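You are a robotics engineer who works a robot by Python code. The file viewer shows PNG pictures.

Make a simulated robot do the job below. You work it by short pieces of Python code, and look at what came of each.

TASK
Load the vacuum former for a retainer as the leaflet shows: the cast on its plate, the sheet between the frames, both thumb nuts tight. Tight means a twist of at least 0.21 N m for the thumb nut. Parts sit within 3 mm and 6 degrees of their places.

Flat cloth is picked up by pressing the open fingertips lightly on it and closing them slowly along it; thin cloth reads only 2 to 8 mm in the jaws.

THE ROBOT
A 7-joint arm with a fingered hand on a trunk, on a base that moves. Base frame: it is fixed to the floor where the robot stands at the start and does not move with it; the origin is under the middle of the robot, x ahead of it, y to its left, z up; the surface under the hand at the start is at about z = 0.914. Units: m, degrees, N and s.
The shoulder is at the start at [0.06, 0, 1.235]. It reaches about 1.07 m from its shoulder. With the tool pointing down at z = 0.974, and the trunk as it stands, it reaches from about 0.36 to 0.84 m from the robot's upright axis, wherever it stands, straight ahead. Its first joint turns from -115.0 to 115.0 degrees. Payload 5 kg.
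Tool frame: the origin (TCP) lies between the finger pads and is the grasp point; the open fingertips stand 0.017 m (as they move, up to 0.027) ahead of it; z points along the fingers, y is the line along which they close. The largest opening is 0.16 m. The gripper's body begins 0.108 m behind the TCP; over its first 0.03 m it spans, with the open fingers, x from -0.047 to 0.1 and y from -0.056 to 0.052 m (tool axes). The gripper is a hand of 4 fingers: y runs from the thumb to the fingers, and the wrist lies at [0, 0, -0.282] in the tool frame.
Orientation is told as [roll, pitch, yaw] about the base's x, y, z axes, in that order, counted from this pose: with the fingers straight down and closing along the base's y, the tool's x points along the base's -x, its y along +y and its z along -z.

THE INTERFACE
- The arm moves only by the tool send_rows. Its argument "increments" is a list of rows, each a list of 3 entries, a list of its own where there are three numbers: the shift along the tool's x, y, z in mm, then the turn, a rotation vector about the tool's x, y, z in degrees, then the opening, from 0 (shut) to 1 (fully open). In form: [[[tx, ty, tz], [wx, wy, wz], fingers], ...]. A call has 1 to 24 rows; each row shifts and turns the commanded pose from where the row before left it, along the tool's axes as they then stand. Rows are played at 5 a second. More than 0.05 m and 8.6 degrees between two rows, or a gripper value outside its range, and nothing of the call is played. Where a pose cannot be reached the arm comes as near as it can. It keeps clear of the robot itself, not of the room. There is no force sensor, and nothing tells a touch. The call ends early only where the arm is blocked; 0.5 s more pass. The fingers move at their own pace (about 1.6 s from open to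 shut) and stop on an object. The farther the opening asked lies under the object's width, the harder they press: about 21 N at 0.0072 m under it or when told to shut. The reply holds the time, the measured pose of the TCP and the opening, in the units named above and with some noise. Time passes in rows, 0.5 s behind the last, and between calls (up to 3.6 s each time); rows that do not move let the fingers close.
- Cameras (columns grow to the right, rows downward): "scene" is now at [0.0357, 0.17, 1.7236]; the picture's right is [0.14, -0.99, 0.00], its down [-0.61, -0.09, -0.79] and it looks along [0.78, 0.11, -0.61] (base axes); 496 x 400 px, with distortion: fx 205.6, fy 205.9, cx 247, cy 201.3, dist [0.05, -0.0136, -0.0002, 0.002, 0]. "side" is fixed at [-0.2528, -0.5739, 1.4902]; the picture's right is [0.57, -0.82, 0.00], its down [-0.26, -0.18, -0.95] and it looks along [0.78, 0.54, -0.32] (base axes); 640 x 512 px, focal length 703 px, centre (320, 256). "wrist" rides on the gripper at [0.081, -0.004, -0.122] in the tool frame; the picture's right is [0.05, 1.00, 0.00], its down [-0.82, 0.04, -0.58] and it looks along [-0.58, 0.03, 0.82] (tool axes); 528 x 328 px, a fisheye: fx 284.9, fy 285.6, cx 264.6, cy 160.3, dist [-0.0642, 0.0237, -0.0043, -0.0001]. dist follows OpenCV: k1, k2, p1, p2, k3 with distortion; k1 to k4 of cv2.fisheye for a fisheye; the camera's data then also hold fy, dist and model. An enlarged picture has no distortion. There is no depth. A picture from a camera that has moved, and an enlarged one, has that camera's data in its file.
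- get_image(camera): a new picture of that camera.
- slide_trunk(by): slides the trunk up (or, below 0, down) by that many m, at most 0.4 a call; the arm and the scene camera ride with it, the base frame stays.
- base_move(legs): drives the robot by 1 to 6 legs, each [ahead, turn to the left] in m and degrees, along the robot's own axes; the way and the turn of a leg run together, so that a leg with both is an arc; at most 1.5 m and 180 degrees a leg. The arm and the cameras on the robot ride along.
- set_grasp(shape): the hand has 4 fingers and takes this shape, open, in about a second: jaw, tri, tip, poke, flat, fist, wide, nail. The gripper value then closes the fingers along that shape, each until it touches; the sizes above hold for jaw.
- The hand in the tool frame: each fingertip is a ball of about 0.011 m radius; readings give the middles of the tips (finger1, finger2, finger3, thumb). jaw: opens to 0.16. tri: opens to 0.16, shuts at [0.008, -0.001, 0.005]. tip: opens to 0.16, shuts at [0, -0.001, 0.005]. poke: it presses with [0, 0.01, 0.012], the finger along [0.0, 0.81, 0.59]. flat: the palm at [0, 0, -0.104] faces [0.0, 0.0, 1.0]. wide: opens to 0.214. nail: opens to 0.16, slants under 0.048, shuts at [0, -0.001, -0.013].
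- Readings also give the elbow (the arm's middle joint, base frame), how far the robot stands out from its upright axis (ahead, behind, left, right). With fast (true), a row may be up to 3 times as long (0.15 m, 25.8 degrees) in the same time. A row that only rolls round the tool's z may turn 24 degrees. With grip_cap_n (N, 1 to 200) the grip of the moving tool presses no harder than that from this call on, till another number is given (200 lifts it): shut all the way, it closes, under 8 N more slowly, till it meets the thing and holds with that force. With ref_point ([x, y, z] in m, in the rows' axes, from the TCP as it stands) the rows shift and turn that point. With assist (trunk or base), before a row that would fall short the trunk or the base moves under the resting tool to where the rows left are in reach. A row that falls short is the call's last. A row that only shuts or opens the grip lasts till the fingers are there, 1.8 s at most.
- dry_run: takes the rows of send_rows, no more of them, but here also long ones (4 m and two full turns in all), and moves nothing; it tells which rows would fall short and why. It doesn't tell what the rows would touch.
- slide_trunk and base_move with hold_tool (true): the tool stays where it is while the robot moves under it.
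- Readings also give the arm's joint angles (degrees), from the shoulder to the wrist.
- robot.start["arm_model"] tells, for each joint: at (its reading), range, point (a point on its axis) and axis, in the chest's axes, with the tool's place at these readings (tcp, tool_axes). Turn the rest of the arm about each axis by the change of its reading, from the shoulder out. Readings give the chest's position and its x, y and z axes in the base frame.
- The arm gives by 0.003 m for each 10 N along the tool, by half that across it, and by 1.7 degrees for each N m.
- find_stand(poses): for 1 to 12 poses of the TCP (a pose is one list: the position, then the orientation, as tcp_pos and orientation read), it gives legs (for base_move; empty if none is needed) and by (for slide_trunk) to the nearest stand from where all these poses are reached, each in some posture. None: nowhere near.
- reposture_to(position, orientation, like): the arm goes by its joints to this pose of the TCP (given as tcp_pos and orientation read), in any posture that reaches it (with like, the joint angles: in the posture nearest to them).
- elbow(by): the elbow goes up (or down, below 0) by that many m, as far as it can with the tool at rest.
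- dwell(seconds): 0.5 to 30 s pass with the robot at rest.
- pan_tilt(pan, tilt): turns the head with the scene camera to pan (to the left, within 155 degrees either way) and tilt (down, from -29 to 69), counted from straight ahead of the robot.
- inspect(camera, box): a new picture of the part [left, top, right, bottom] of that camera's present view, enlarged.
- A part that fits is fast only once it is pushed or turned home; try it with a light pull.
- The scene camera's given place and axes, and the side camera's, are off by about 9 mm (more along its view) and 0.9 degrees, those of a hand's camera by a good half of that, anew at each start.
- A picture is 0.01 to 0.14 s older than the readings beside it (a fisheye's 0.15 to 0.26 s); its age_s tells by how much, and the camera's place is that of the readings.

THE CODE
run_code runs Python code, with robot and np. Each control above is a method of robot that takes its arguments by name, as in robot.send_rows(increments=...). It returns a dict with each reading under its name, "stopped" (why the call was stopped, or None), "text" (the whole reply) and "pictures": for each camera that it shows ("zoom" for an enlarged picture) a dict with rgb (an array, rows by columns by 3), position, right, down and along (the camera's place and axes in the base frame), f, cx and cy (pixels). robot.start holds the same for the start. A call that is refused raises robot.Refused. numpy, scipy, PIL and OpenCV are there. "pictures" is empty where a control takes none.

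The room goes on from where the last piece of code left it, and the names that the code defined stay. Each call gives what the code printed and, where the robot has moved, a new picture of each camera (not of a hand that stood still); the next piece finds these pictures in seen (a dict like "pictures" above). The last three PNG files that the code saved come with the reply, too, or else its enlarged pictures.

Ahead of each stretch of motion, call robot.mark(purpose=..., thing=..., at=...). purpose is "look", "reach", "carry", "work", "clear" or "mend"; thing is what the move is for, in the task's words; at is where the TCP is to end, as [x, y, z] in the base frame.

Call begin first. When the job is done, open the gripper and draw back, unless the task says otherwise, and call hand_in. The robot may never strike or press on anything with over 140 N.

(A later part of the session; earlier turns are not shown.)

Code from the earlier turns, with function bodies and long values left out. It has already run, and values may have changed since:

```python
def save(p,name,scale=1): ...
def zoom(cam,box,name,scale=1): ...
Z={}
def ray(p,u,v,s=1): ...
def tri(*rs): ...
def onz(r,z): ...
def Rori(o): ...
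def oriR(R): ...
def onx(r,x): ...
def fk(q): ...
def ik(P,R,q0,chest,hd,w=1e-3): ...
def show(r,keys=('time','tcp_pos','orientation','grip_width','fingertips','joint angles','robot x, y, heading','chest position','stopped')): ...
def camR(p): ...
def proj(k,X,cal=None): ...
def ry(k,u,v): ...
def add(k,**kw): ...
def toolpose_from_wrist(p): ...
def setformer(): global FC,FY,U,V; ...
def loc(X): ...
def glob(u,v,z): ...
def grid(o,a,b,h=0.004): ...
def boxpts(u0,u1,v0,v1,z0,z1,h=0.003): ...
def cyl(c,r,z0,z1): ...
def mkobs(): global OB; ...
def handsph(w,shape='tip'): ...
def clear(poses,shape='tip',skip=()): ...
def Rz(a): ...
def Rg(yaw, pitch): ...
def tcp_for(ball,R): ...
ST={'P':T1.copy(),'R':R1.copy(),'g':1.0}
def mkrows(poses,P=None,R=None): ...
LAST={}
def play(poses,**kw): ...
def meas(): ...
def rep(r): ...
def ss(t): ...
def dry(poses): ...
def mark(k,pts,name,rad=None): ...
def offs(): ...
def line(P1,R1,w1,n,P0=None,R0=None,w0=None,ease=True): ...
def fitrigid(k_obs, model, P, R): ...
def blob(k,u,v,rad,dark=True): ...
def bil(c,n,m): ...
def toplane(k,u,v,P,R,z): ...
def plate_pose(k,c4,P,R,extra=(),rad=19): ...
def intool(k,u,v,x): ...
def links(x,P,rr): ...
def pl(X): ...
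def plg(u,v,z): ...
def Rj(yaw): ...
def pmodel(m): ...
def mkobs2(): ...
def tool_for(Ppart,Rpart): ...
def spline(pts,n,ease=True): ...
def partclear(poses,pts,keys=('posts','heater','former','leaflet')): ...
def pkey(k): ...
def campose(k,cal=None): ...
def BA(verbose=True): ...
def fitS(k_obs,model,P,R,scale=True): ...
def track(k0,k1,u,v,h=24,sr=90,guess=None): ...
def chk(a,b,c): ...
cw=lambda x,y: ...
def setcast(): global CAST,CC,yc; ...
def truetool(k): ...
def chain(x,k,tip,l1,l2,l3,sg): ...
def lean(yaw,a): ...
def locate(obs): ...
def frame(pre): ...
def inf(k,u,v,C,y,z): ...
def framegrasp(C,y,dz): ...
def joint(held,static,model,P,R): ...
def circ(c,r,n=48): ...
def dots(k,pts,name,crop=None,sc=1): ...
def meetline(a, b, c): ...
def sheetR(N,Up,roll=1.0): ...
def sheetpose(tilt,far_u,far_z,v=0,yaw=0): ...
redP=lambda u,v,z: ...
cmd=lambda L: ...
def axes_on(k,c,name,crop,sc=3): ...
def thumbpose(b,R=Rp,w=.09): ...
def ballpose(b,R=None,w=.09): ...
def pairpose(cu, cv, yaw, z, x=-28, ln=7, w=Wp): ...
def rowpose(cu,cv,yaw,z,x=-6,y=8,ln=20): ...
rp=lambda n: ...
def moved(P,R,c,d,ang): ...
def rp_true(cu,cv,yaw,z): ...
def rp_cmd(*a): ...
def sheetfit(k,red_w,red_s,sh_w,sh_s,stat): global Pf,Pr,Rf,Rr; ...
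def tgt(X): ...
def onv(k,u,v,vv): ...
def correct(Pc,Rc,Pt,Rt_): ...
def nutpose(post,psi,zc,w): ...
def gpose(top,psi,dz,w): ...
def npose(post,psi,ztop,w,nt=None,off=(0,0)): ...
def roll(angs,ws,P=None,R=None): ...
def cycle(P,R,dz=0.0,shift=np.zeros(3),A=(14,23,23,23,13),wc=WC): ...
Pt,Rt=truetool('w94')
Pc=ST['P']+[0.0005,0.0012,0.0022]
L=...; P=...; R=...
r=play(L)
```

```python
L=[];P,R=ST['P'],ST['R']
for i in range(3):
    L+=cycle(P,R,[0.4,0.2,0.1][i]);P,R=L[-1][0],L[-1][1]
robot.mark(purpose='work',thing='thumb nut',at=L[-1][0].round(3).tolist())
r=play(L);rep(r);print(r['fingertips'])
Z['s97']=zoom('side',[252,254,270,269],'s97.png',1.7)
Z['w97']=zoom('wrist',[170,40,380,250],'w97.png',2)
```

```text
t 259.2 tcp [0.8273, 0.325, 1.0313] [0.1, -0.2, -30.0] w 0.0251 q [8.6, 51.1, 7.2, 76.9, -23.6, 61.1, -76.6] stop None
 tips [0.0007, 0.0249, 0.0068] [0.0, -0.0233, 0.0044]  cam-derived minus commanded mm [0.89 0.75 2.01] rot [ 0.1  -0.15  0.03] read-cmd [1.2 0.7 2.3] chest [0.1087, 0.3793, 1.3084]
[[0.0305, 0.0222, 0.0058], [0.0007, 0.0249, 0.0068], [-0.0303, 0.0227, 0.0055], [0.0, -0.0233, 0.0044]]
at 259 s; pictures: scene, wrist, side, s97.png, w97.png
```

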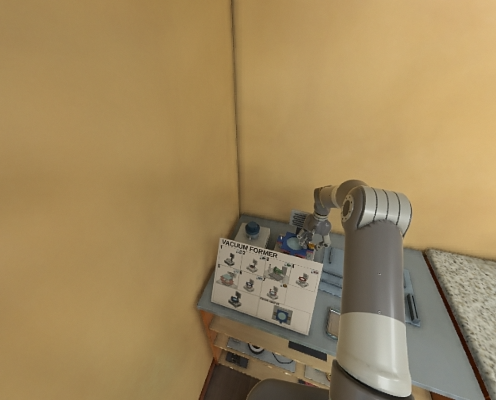

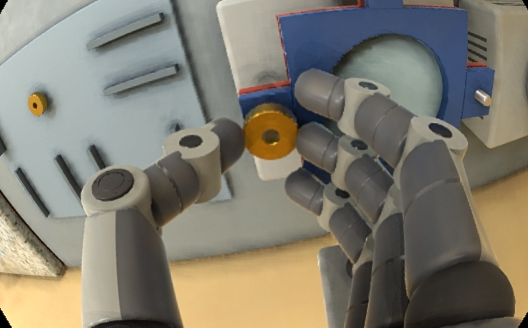

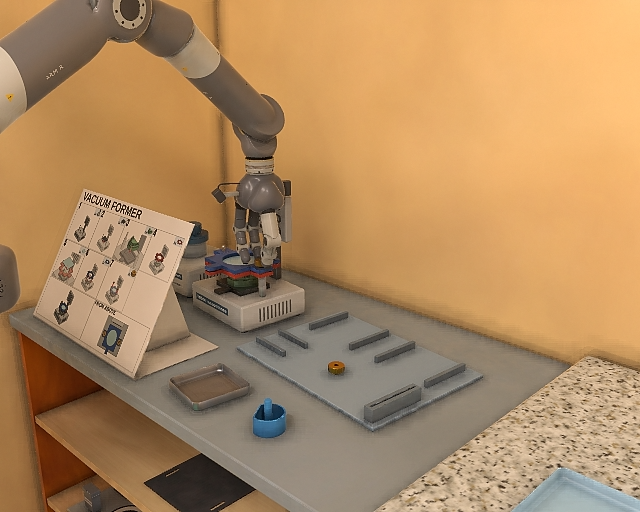

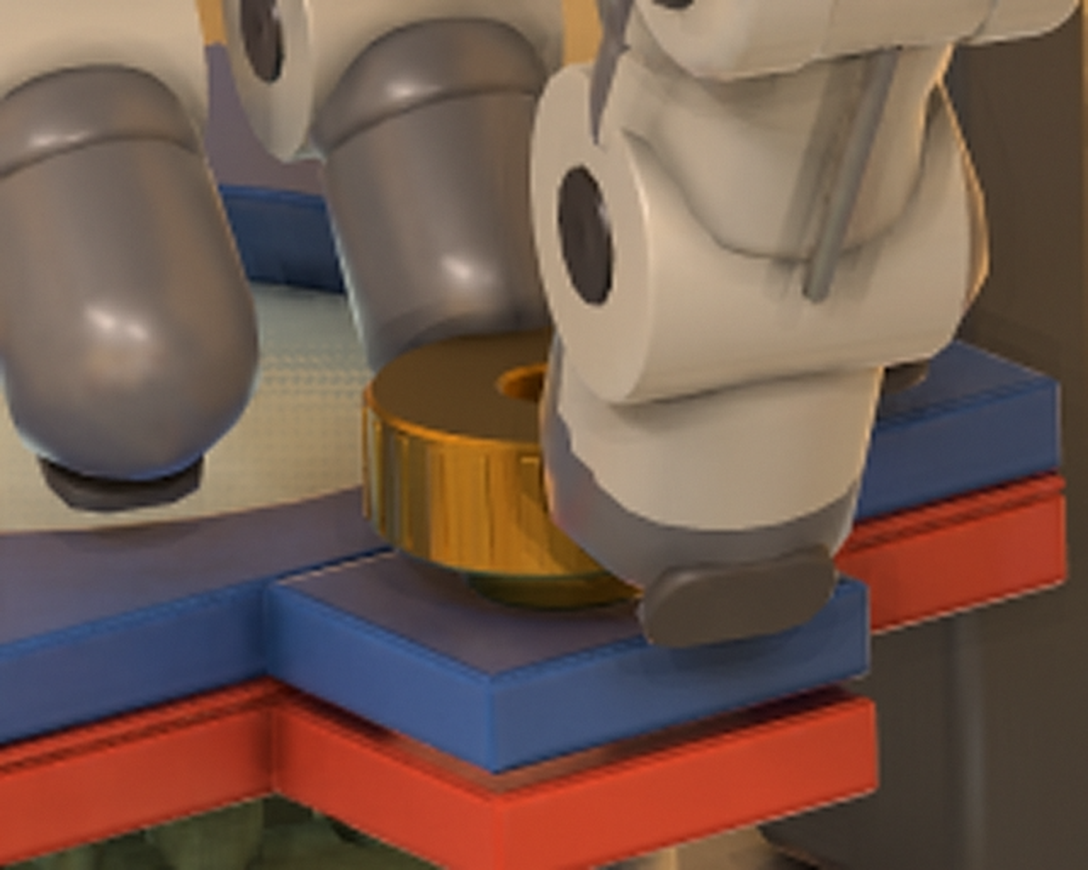

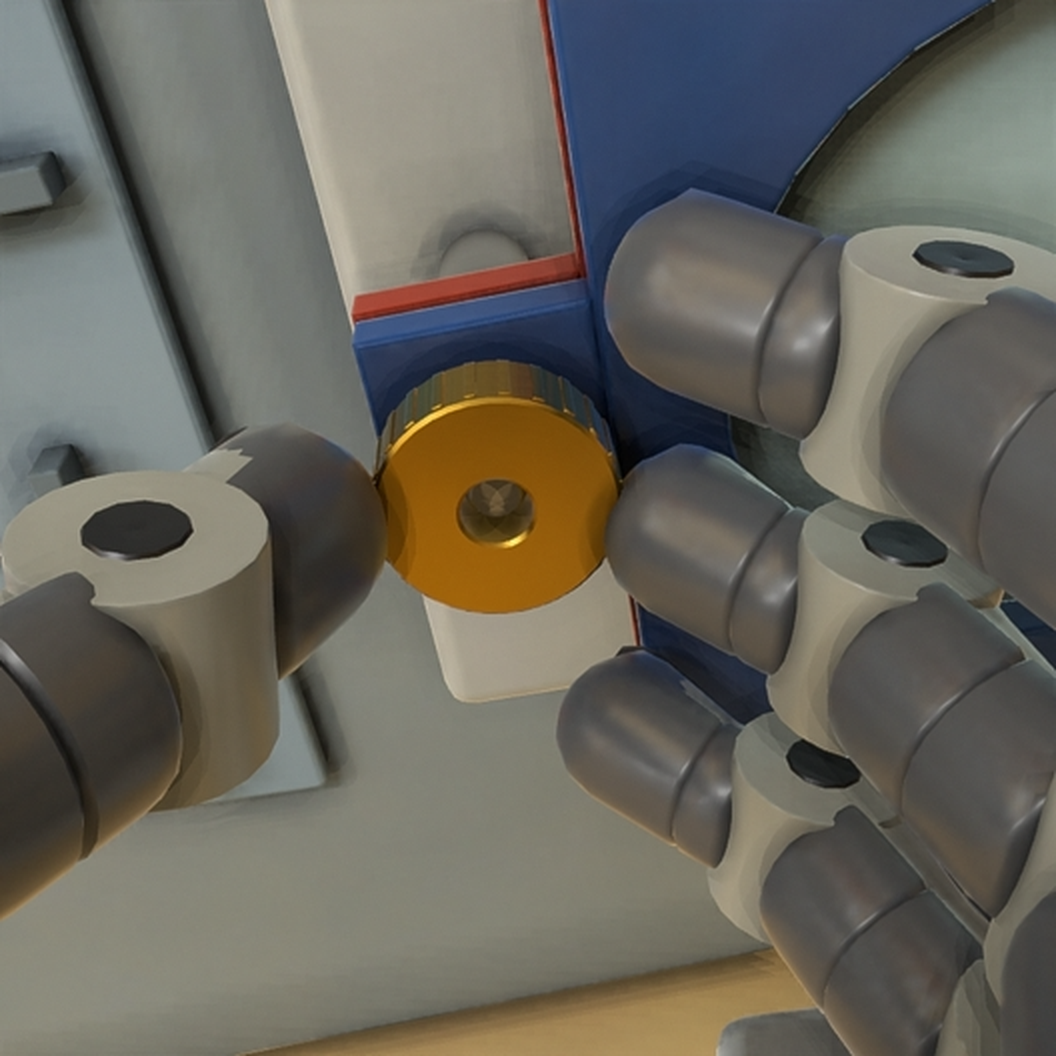

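```python
L=cycle(ST['P'],ST['R'],0.5,shift=np.array([-0.0004,0,0]),wc=0.020)
robot.mark(purpose='work',thing='thumb nut',at=L[-1][0].round(3).tolist())
r=play(L,grip_cap_n=200);rep(r);print(r['fingertips'])
Z['s98']=zoom('side',[252,254,270,269],'s98.png',1.7)
Z['w98']=zoom('wrist',[170,40,380,250],'w98.png',2)
```

```text
t 263.9 tcp [0.8236, 0.3243, 1.0286] [0.2, 0.2, -30.1] w 0.0222 q [9.1, 51.1, 7.8, 77.2, -23.9, 61.3, -76.5] stop None
 tips [0.0007, 0.0249, 0.0068] [-0.0003, -0.0233, 0.0047]  cam-derived minus commanded mm [-1.26  2.31  2.5 ] rot [ 0.42  0.17 -0.07] read-cmd [-2.1  0.   0.1] chest [0.1083, 0.3793, 1.3084]
[[0.0296, 0.0189, 0.0051], [0.0007, 0.0249, 0.0068], [-0.0298, 0.0195, 0.0057], [-0.0003, -0.0233, 0.0047]]
at 264 s; pictures: scene, wrist, side, s98.png, w98.png
```

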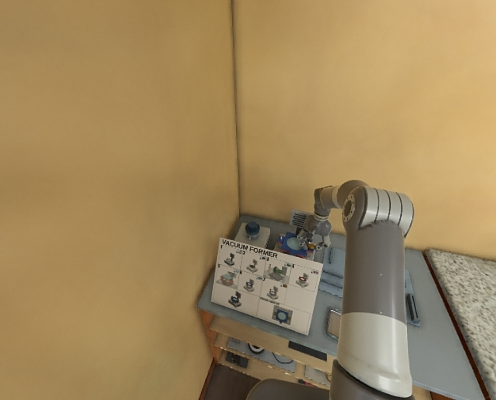

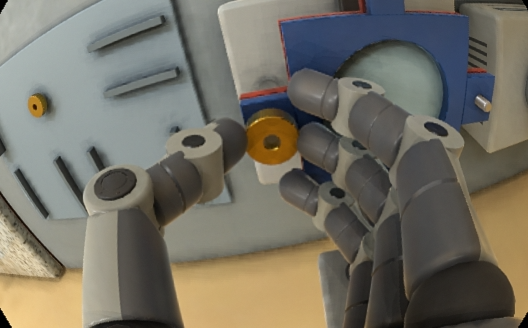

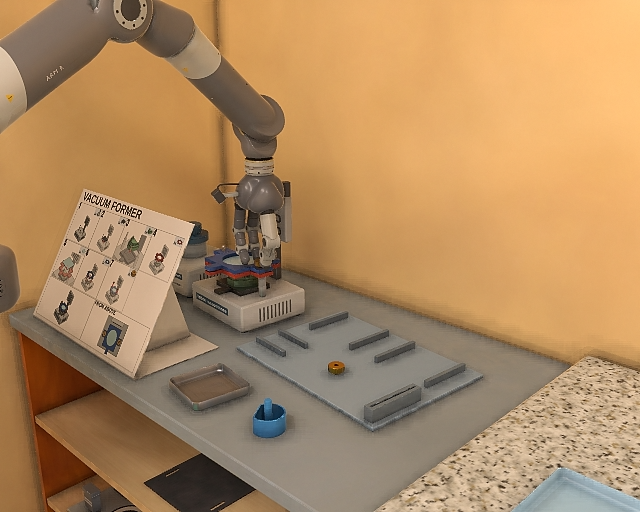

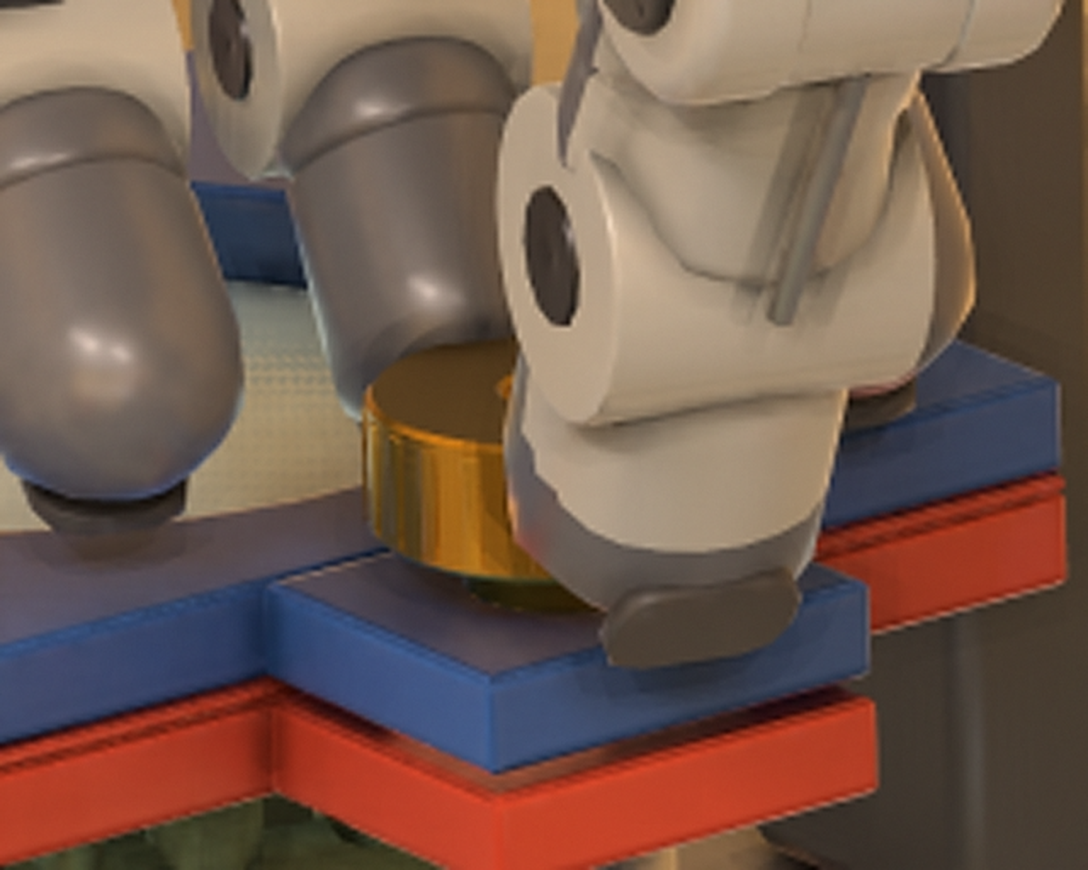

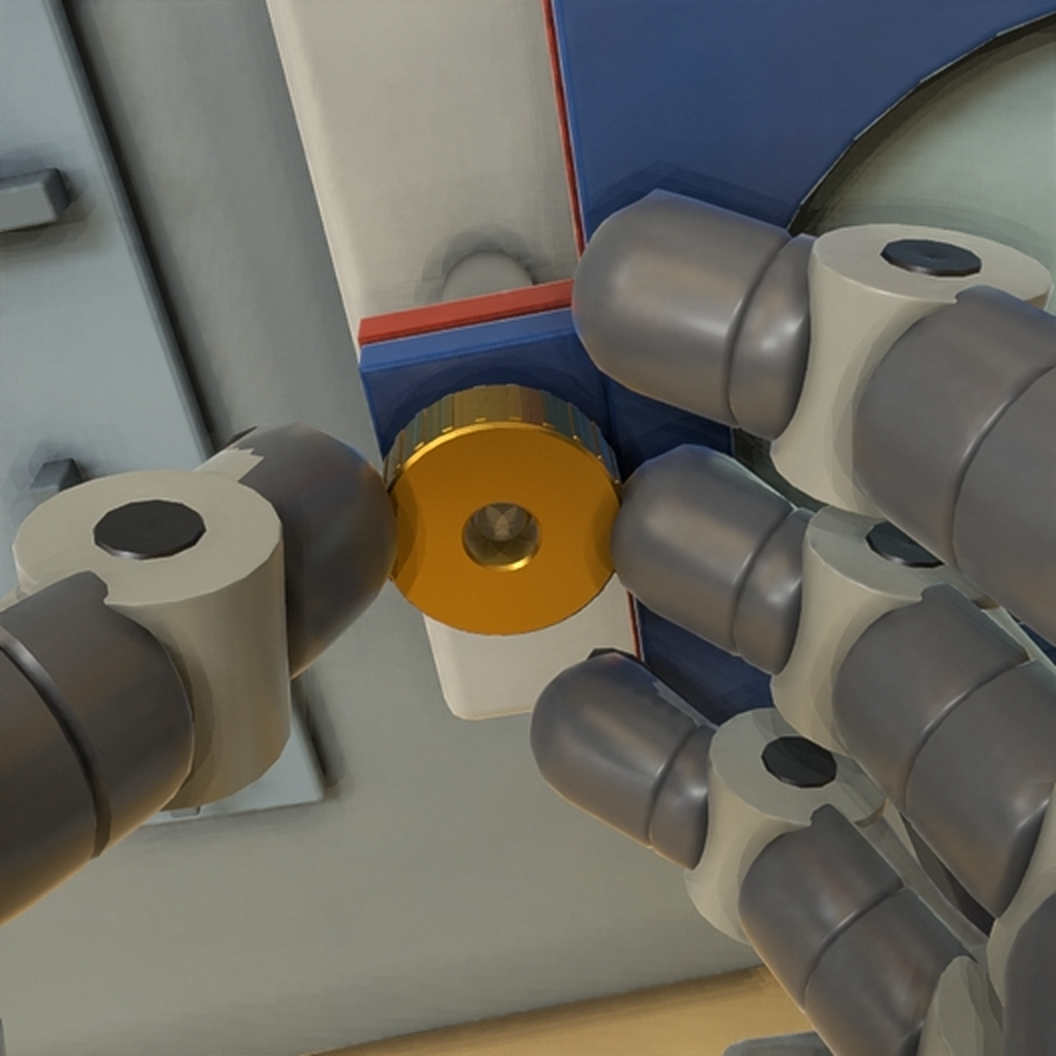

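```python
L=cycle(ST['P'],ST['R'],-0.2,shift=np.array([0.0003,0,0]),wc=0.017)
robot.mark(purpose='work',thing='thumb nut',at=L[-1][0].round(3).tolist())
r=play(L);rep(r);print(r['fingertips'])
Z['s99']=zoom('side',[252,254,270,269],'s99.png',1.7)
Z['w99']=zoom('wrist',[170,40,380,250],'w99.png',2)
```

```text
t 268.8 tcp [0.8238, 0.3264, 1.0302] [0.0, 0.0, -30.3] w 0.0205 q [9.1, 51.0, 8.1, 77.4, -24.3, 61.0, -75.8] stop None
 tips [0.0007, 0.0249, 0.0068] [-0.0003, -0.0233, 0.0047]  cam-derived minus commanded mm [-1.85  2.02  3.22] rot [ 0.1  -0.01 -0.31] read-cmd [-2.2  2.1  1.5] chest [0.1067, 0.3773, 1.3085]
[[0.0294, 0.0151, 0.0049], [0.0007, 0.0249, 0.0068], [-0.0302, 0.0137, 0.0035], [-0.0003, -0.0233, 0.0047]]
at 269 s; pictures: scene, wrist, side, s99.png, w99.png
```

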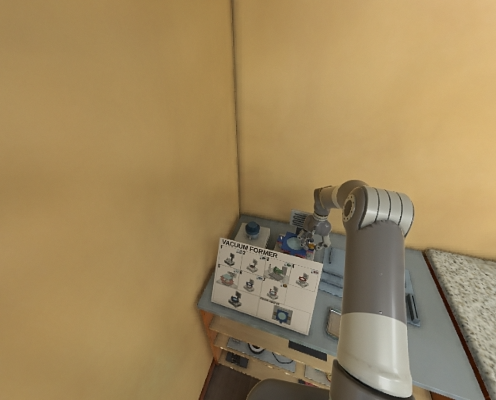

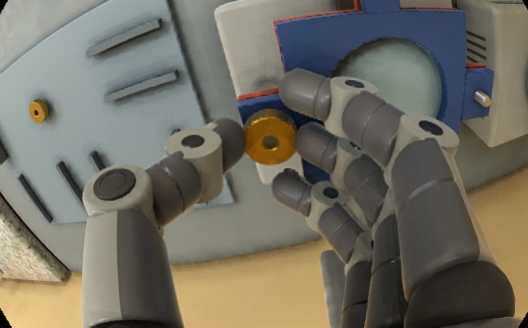

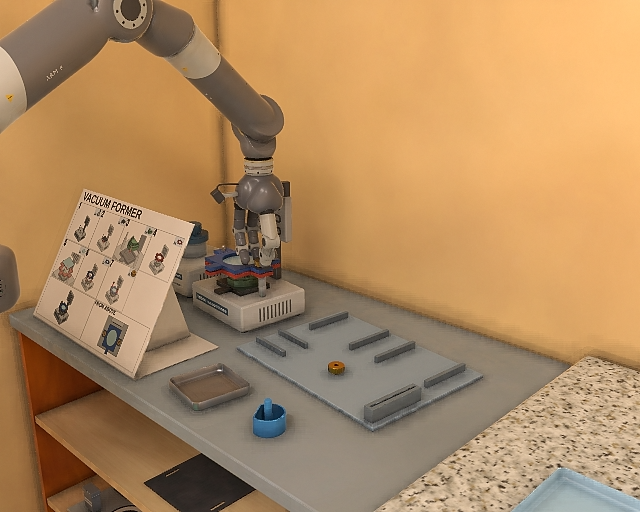

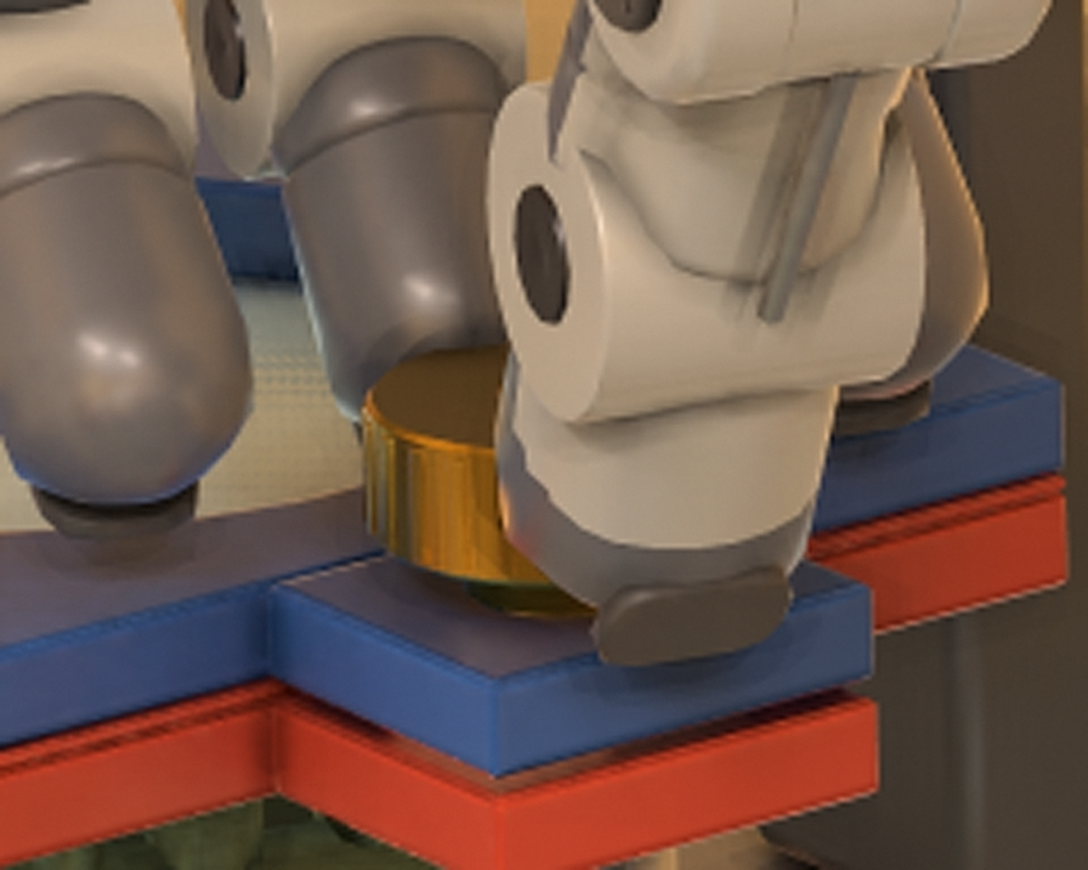

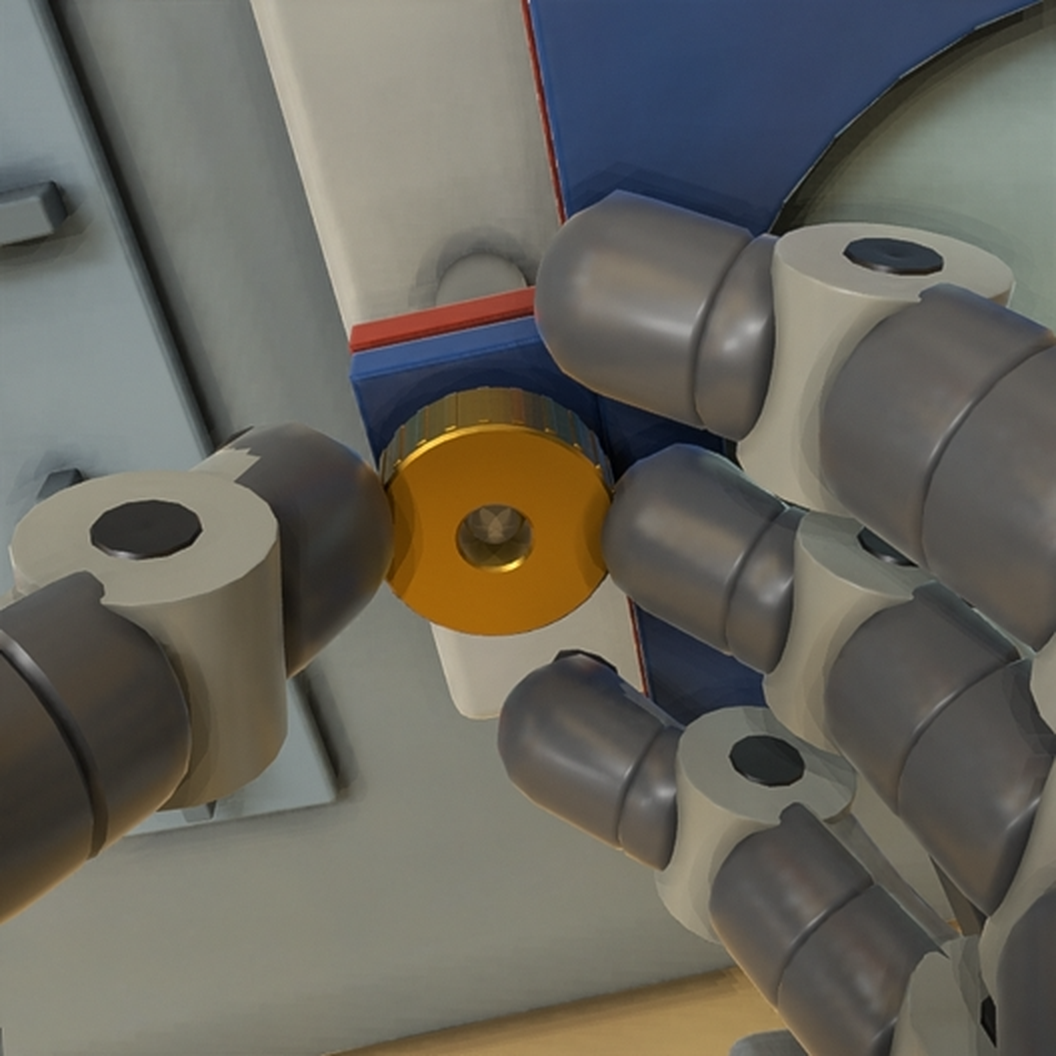

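```python
Lc=cycle(ST['P'],ST['R'],0.0,shift=np.array([0.0003,0,0]),wc=0.017)
robot.mark(purpose='work',thing='thumb nut',at=Lc[-1][0].round(3).tolist())
r=play(Lc[:7]);rep(r);print(r['fingertips'])
Z['s100']=zoom('side',[252,254,270,269],'s100.png',1.7)
Z['w100']=zoom('wrist',[225,90,315,180],'w100.png',2)
```

```text
t 272.3 tcp [0.8267, 0.3241, 1.0295] [-0.2, 0.0, 66.0] w 0.0242 q [20.4, 54.0, 26.6, 77.2, -43.8, 64.1, -162.1] stop None
 tips [0.0, 0.0261, 0.0061] [-0.0003, -0.0233, 0.0047]  cam-derived minus commanded mm [1.35 0.21 0.1 ] rot [ 0.05 -0.34  0.13] read-cmd [ 0.4 -0.2  0.8] chest [0.1083, 0.3783, 1.3093]
[[0.0302, 0.0188, 0.0062], [0.0, 0.0261, 0.0061], [-0.0301, 0.021, 0.006], [-0.0003, -0.0233, 0.0047]]
at 272 s; pictures: scene, wrist, side, s100.png, w100.png
```

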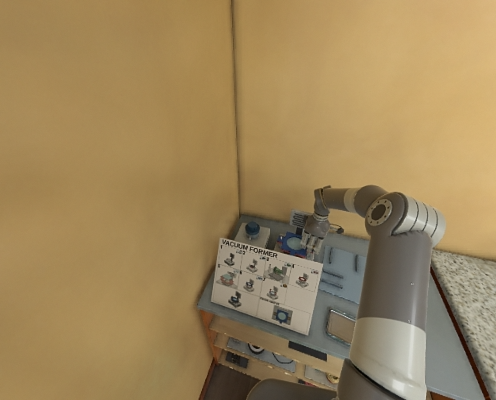

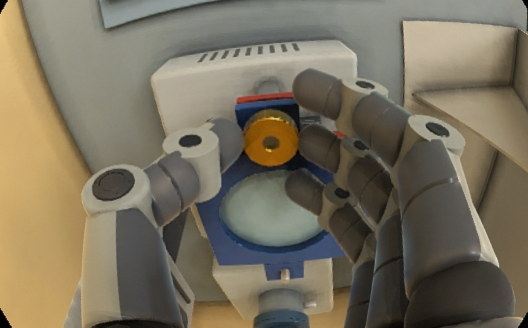

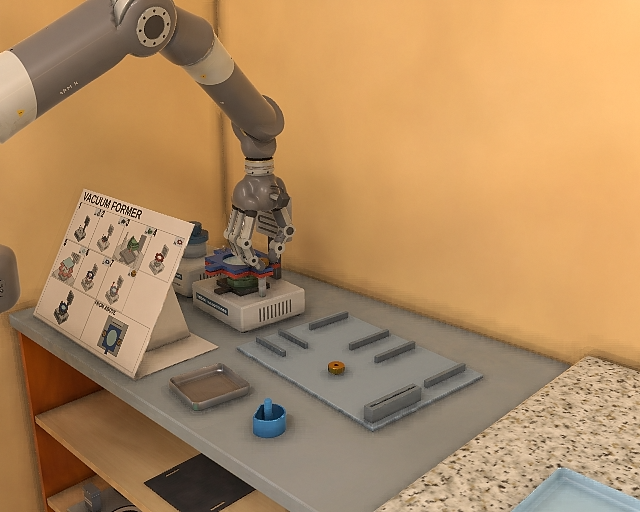

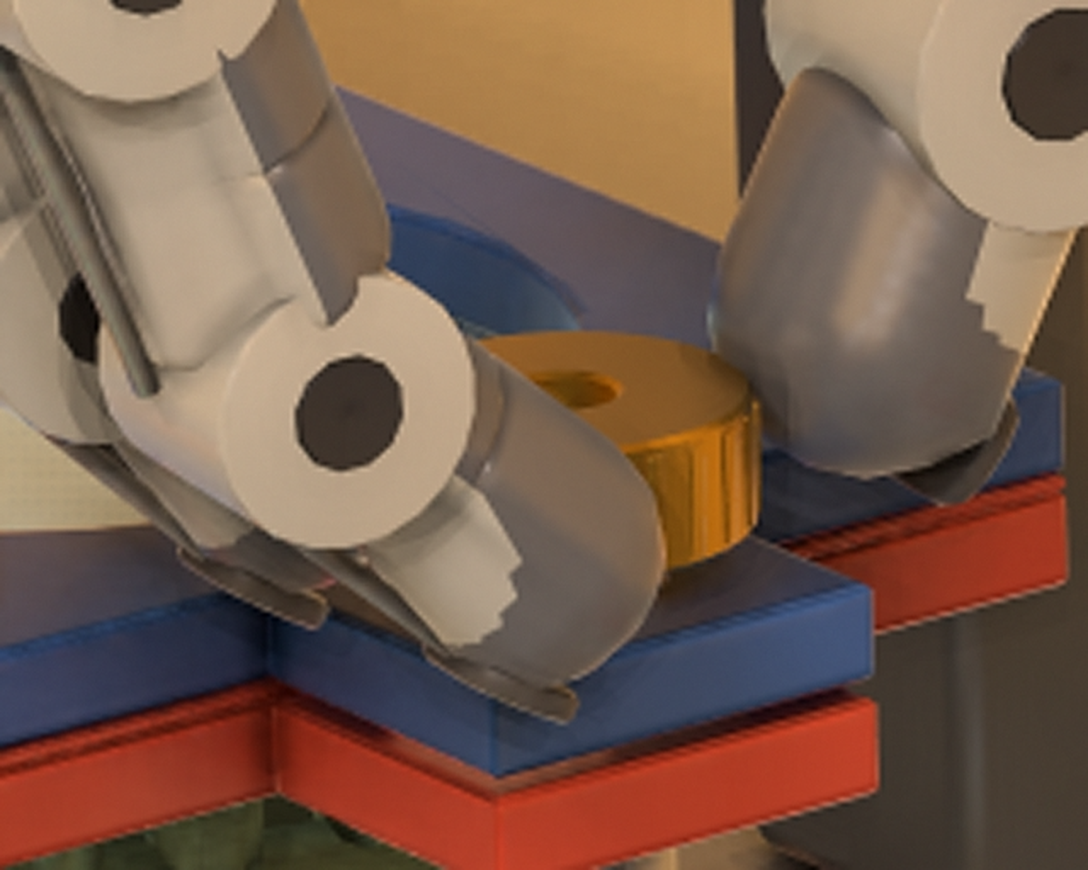

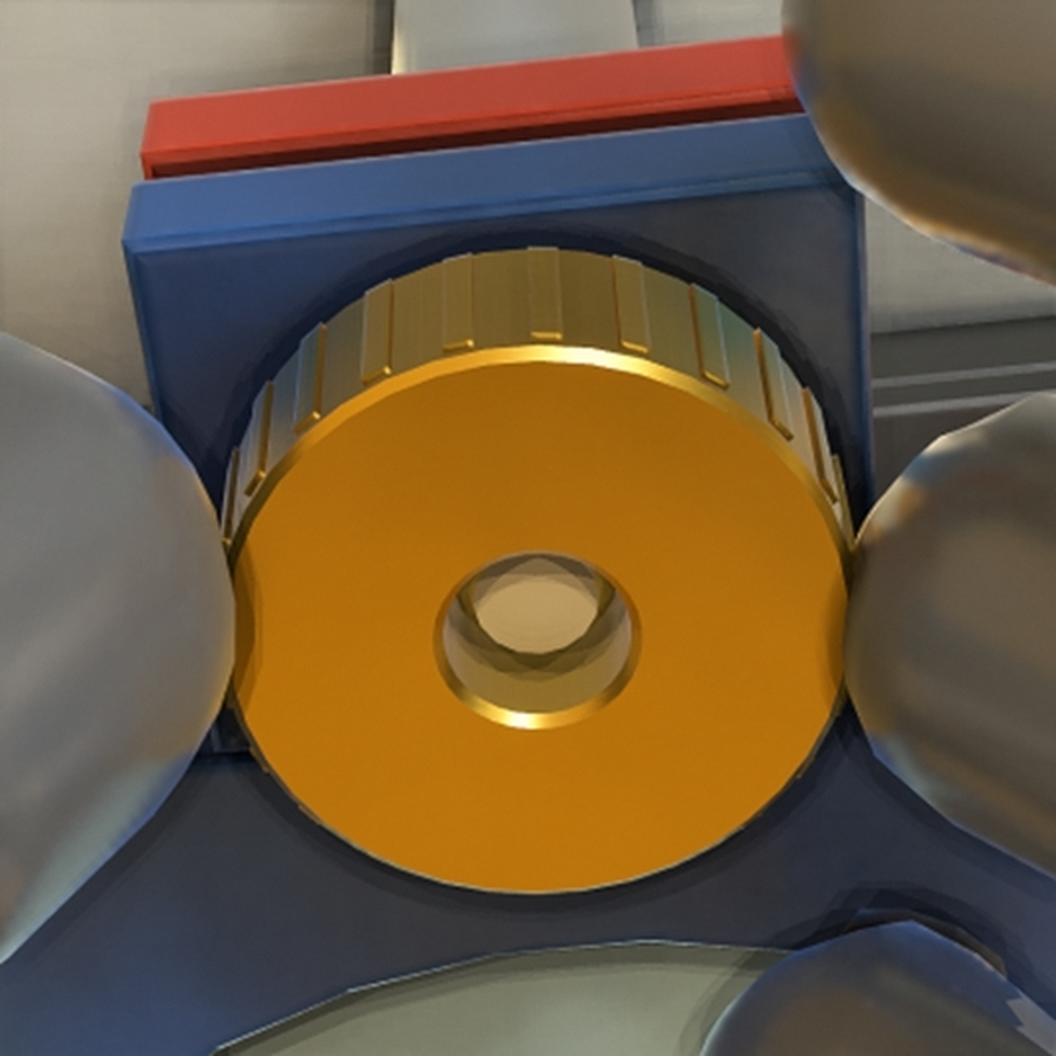

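```python
L=roll([8,17,17,10.5],[0.017]*4)
r=play(L);rep(r);print(r['fingertips'])
Z['s101']=zoom('side',[252,254,270,269],'s101.png',1.7)
Z['w101']=zoom('wrist',[225,90,315,180],'w101.png',2)
```

```text
t 273.6 tcp [0.826, 0.3226, 1.0291] [-0.1, -0.1, 13.2] w 0.0196 q [14.8, 52.3, 17.0, 76.9, -33.6, 62.4, -114.5] stop None
 tips [0.0004, 0.0275, 0.0065] [-0.0005, -0.0207, 0.0038]  cam-derived minus commanded mm [-0.02 -1.5   1.69] rot [ 0.12 -0.08 -0.22] read-cmd [-0.3 -1.7  0.4] chest [0.1078, 0.378, 1.3095]
[[0.0302, 0.0159, 0.0054], [0.0004, 0.0275, 0.0065], [-0.03, 0.0157, 0.0046], [-0.0005, -0.0207, 0.0038]]
at 274 s; pictures: scene, wrist, side, s101.png, w101.png
```

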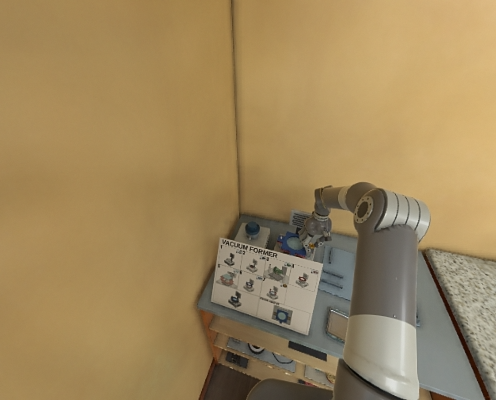

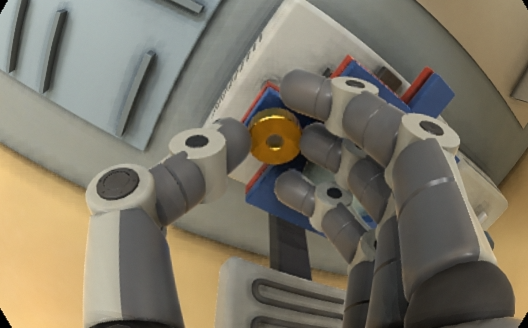

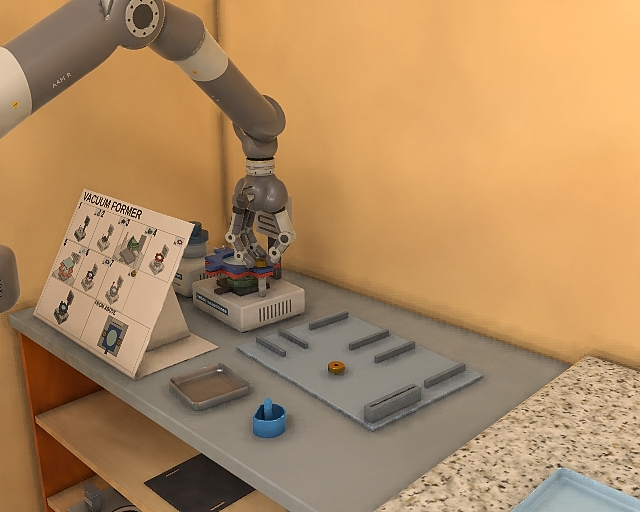

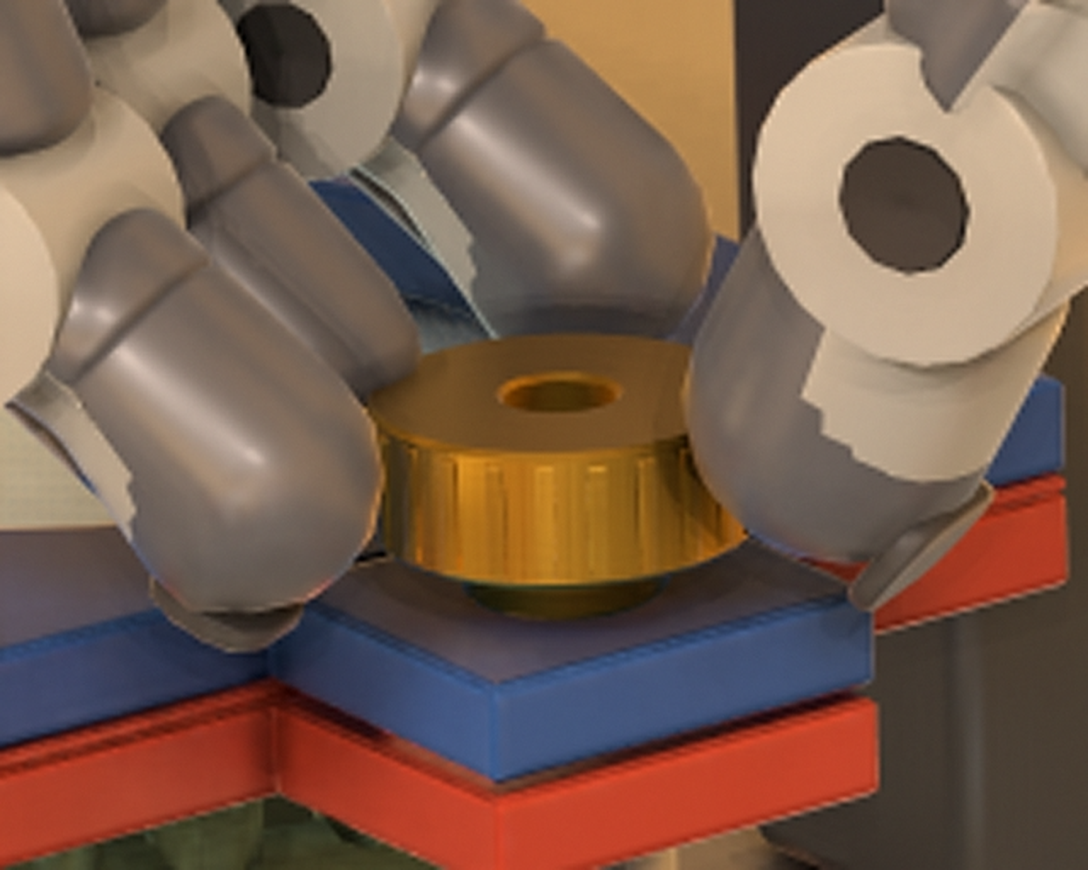

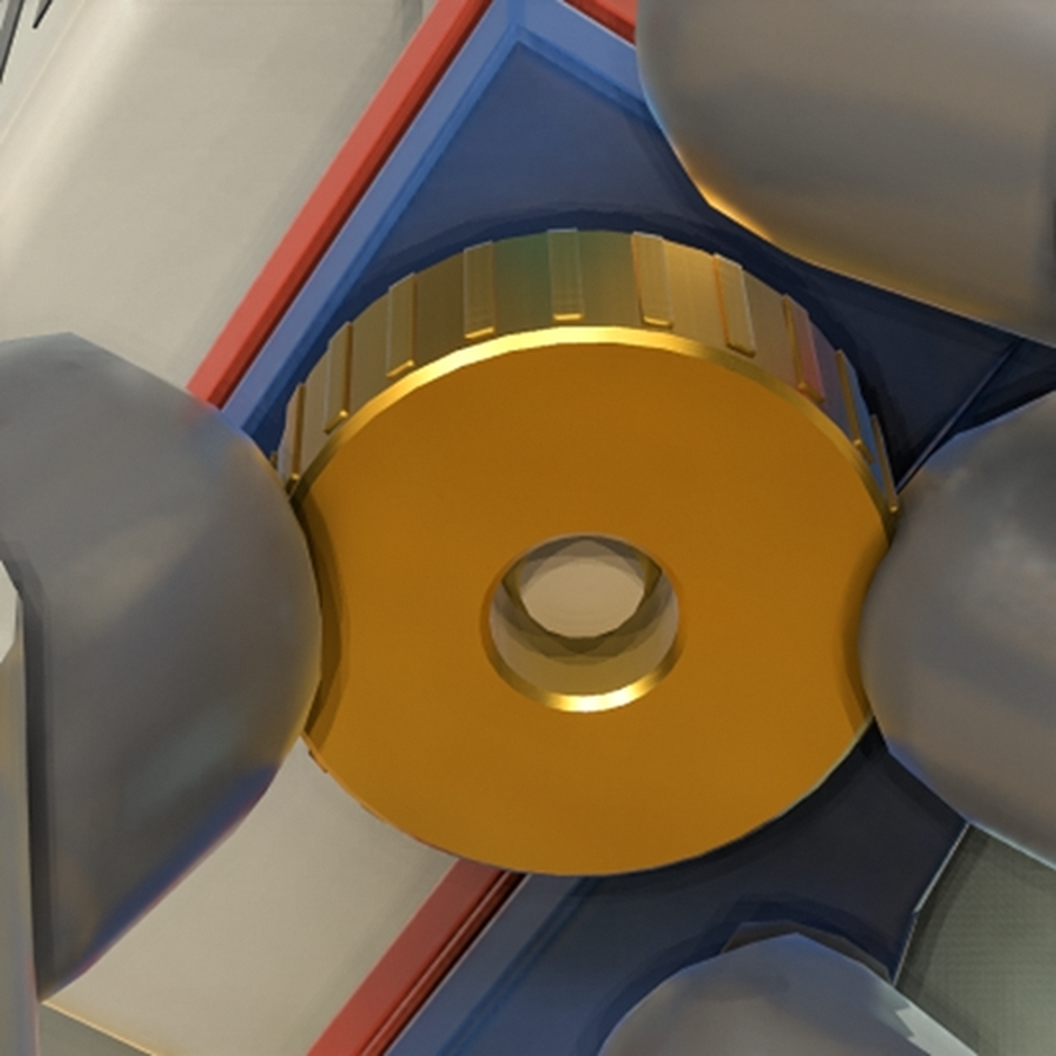

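```python
Z['s102']=zoom('side',[205,240,285,295],'s102.png',1.7)
Z['s103']=zoom('side',[203,248,233,272],'s103.png',1.7)
print([ (k,Z[k]['f'],Z[k]['cx'],Z[k]['cy']) for k in Z if k[0]=='s' and int(re.sub(r'\D','',k) or 0)>=76] if 're' in globals() else [(k,round(Z[k]['f']),round(Z[k]['cx'])) for k in Z if k[0]=='s'][-24:])
```

```text
[('s80', 4893, 835), ('s81', 8184, 262), ('s82', 3274, 1367), ('s83', 3274, 716), ('s84', 5540, 320), ('s84b', 5627, 920), ('s85', 8184, 349), ('s86', 8184, 349), ('s87', 9003, 1024), ('s88', 9003, 1024), ('s90', 9003, 1024), ('s91', 9003, 1024), ('s92', 9003, 1024), ('s93', 11254, 1264), ('s94', 11254, 1264), ('s95', 11254, 1264), ('s96', 11254, 1264), ('s97', 11254, 1264), ('s98', 11254, 1264), ('s99', 11254, 1264), ('s100', 11254, 1264), ('s101', 11254, 1264), ('s102', 5627, 920), ('s103', 11254, 1952)]
at 274 s; pictures: s102.png, s103.png
```

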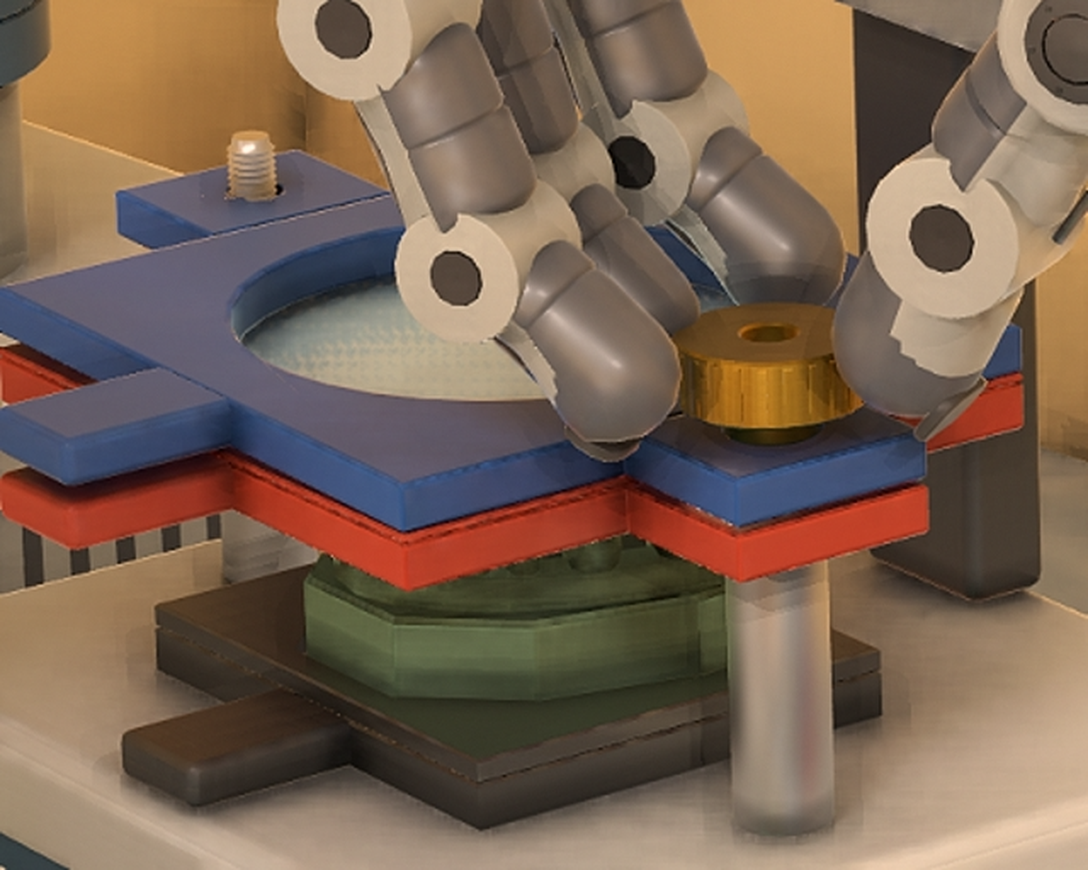

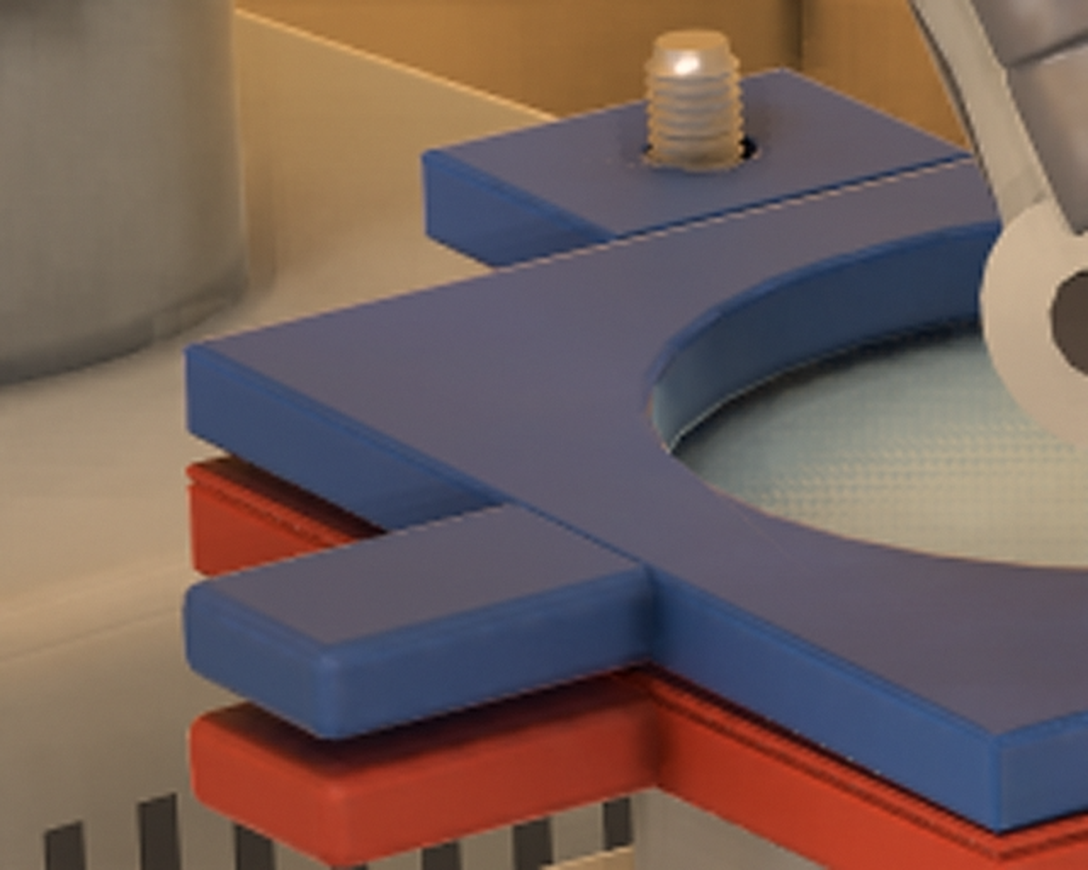

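```python
L=roll([-10,-18,-17,-10],[0.017]*4)
robot.mark(purpose='mend',thing='thumb nut',at=L[-1][0].round(3).tolist())
r=play(L);rep(r);print(r['fingertips'])
Z['s104']=zoom('side',[203,248,233,272],'s104.png',1.7)
Z['w104']=zoom('wrist',[225,90,315,180],'w104.png',2)
for z in (65.3,66,67,68,77.3): print(z,proj('s104',glob(0,73.9,z)),proj('s104',glob(-58.75,58.75,z)))
```

```text
t 274.9 tcp [0.8277, 0.325, 1.0296] [-0.2, -0.3, 68.8] w 0.0209 q [20.8, 54.2, 27.1, 76.9, -44.1, 64.3, -164.8] stop None
 tips [-0.0001, 0.0261, 0.0072] [-0.0002, -0.0219, 0.0037]  cam-derived minus commanded mm [1.6  0.77 0.69] rot [ 0.33 -0.39  0.22] read-cmd [1.4 0.7 0.9] chest [0.1096, 0.3786, 1.3084]
[[0.0296, 0.0156, 0.0042], [-0.0001, 0.0261, 0.0072], [-0.03, 0.0157, 0.0046], [-0.0002, -0.0219, 0.0037]]
65.3 [698.0775 179.0697] [180.1667 367.4523]
66 [697.6899 171.0365] [179.6937 359.2017]
67 [697.1359 159.5567] [179.0177 347.411 ]
68 [696.5817 148.0724] [178.3415 335.6156]
77.3 [691.417   41.0511] [172.0391 225.688 ]
at 275 s; pictures: scene, wrist, side, s104.png, w104.png
```

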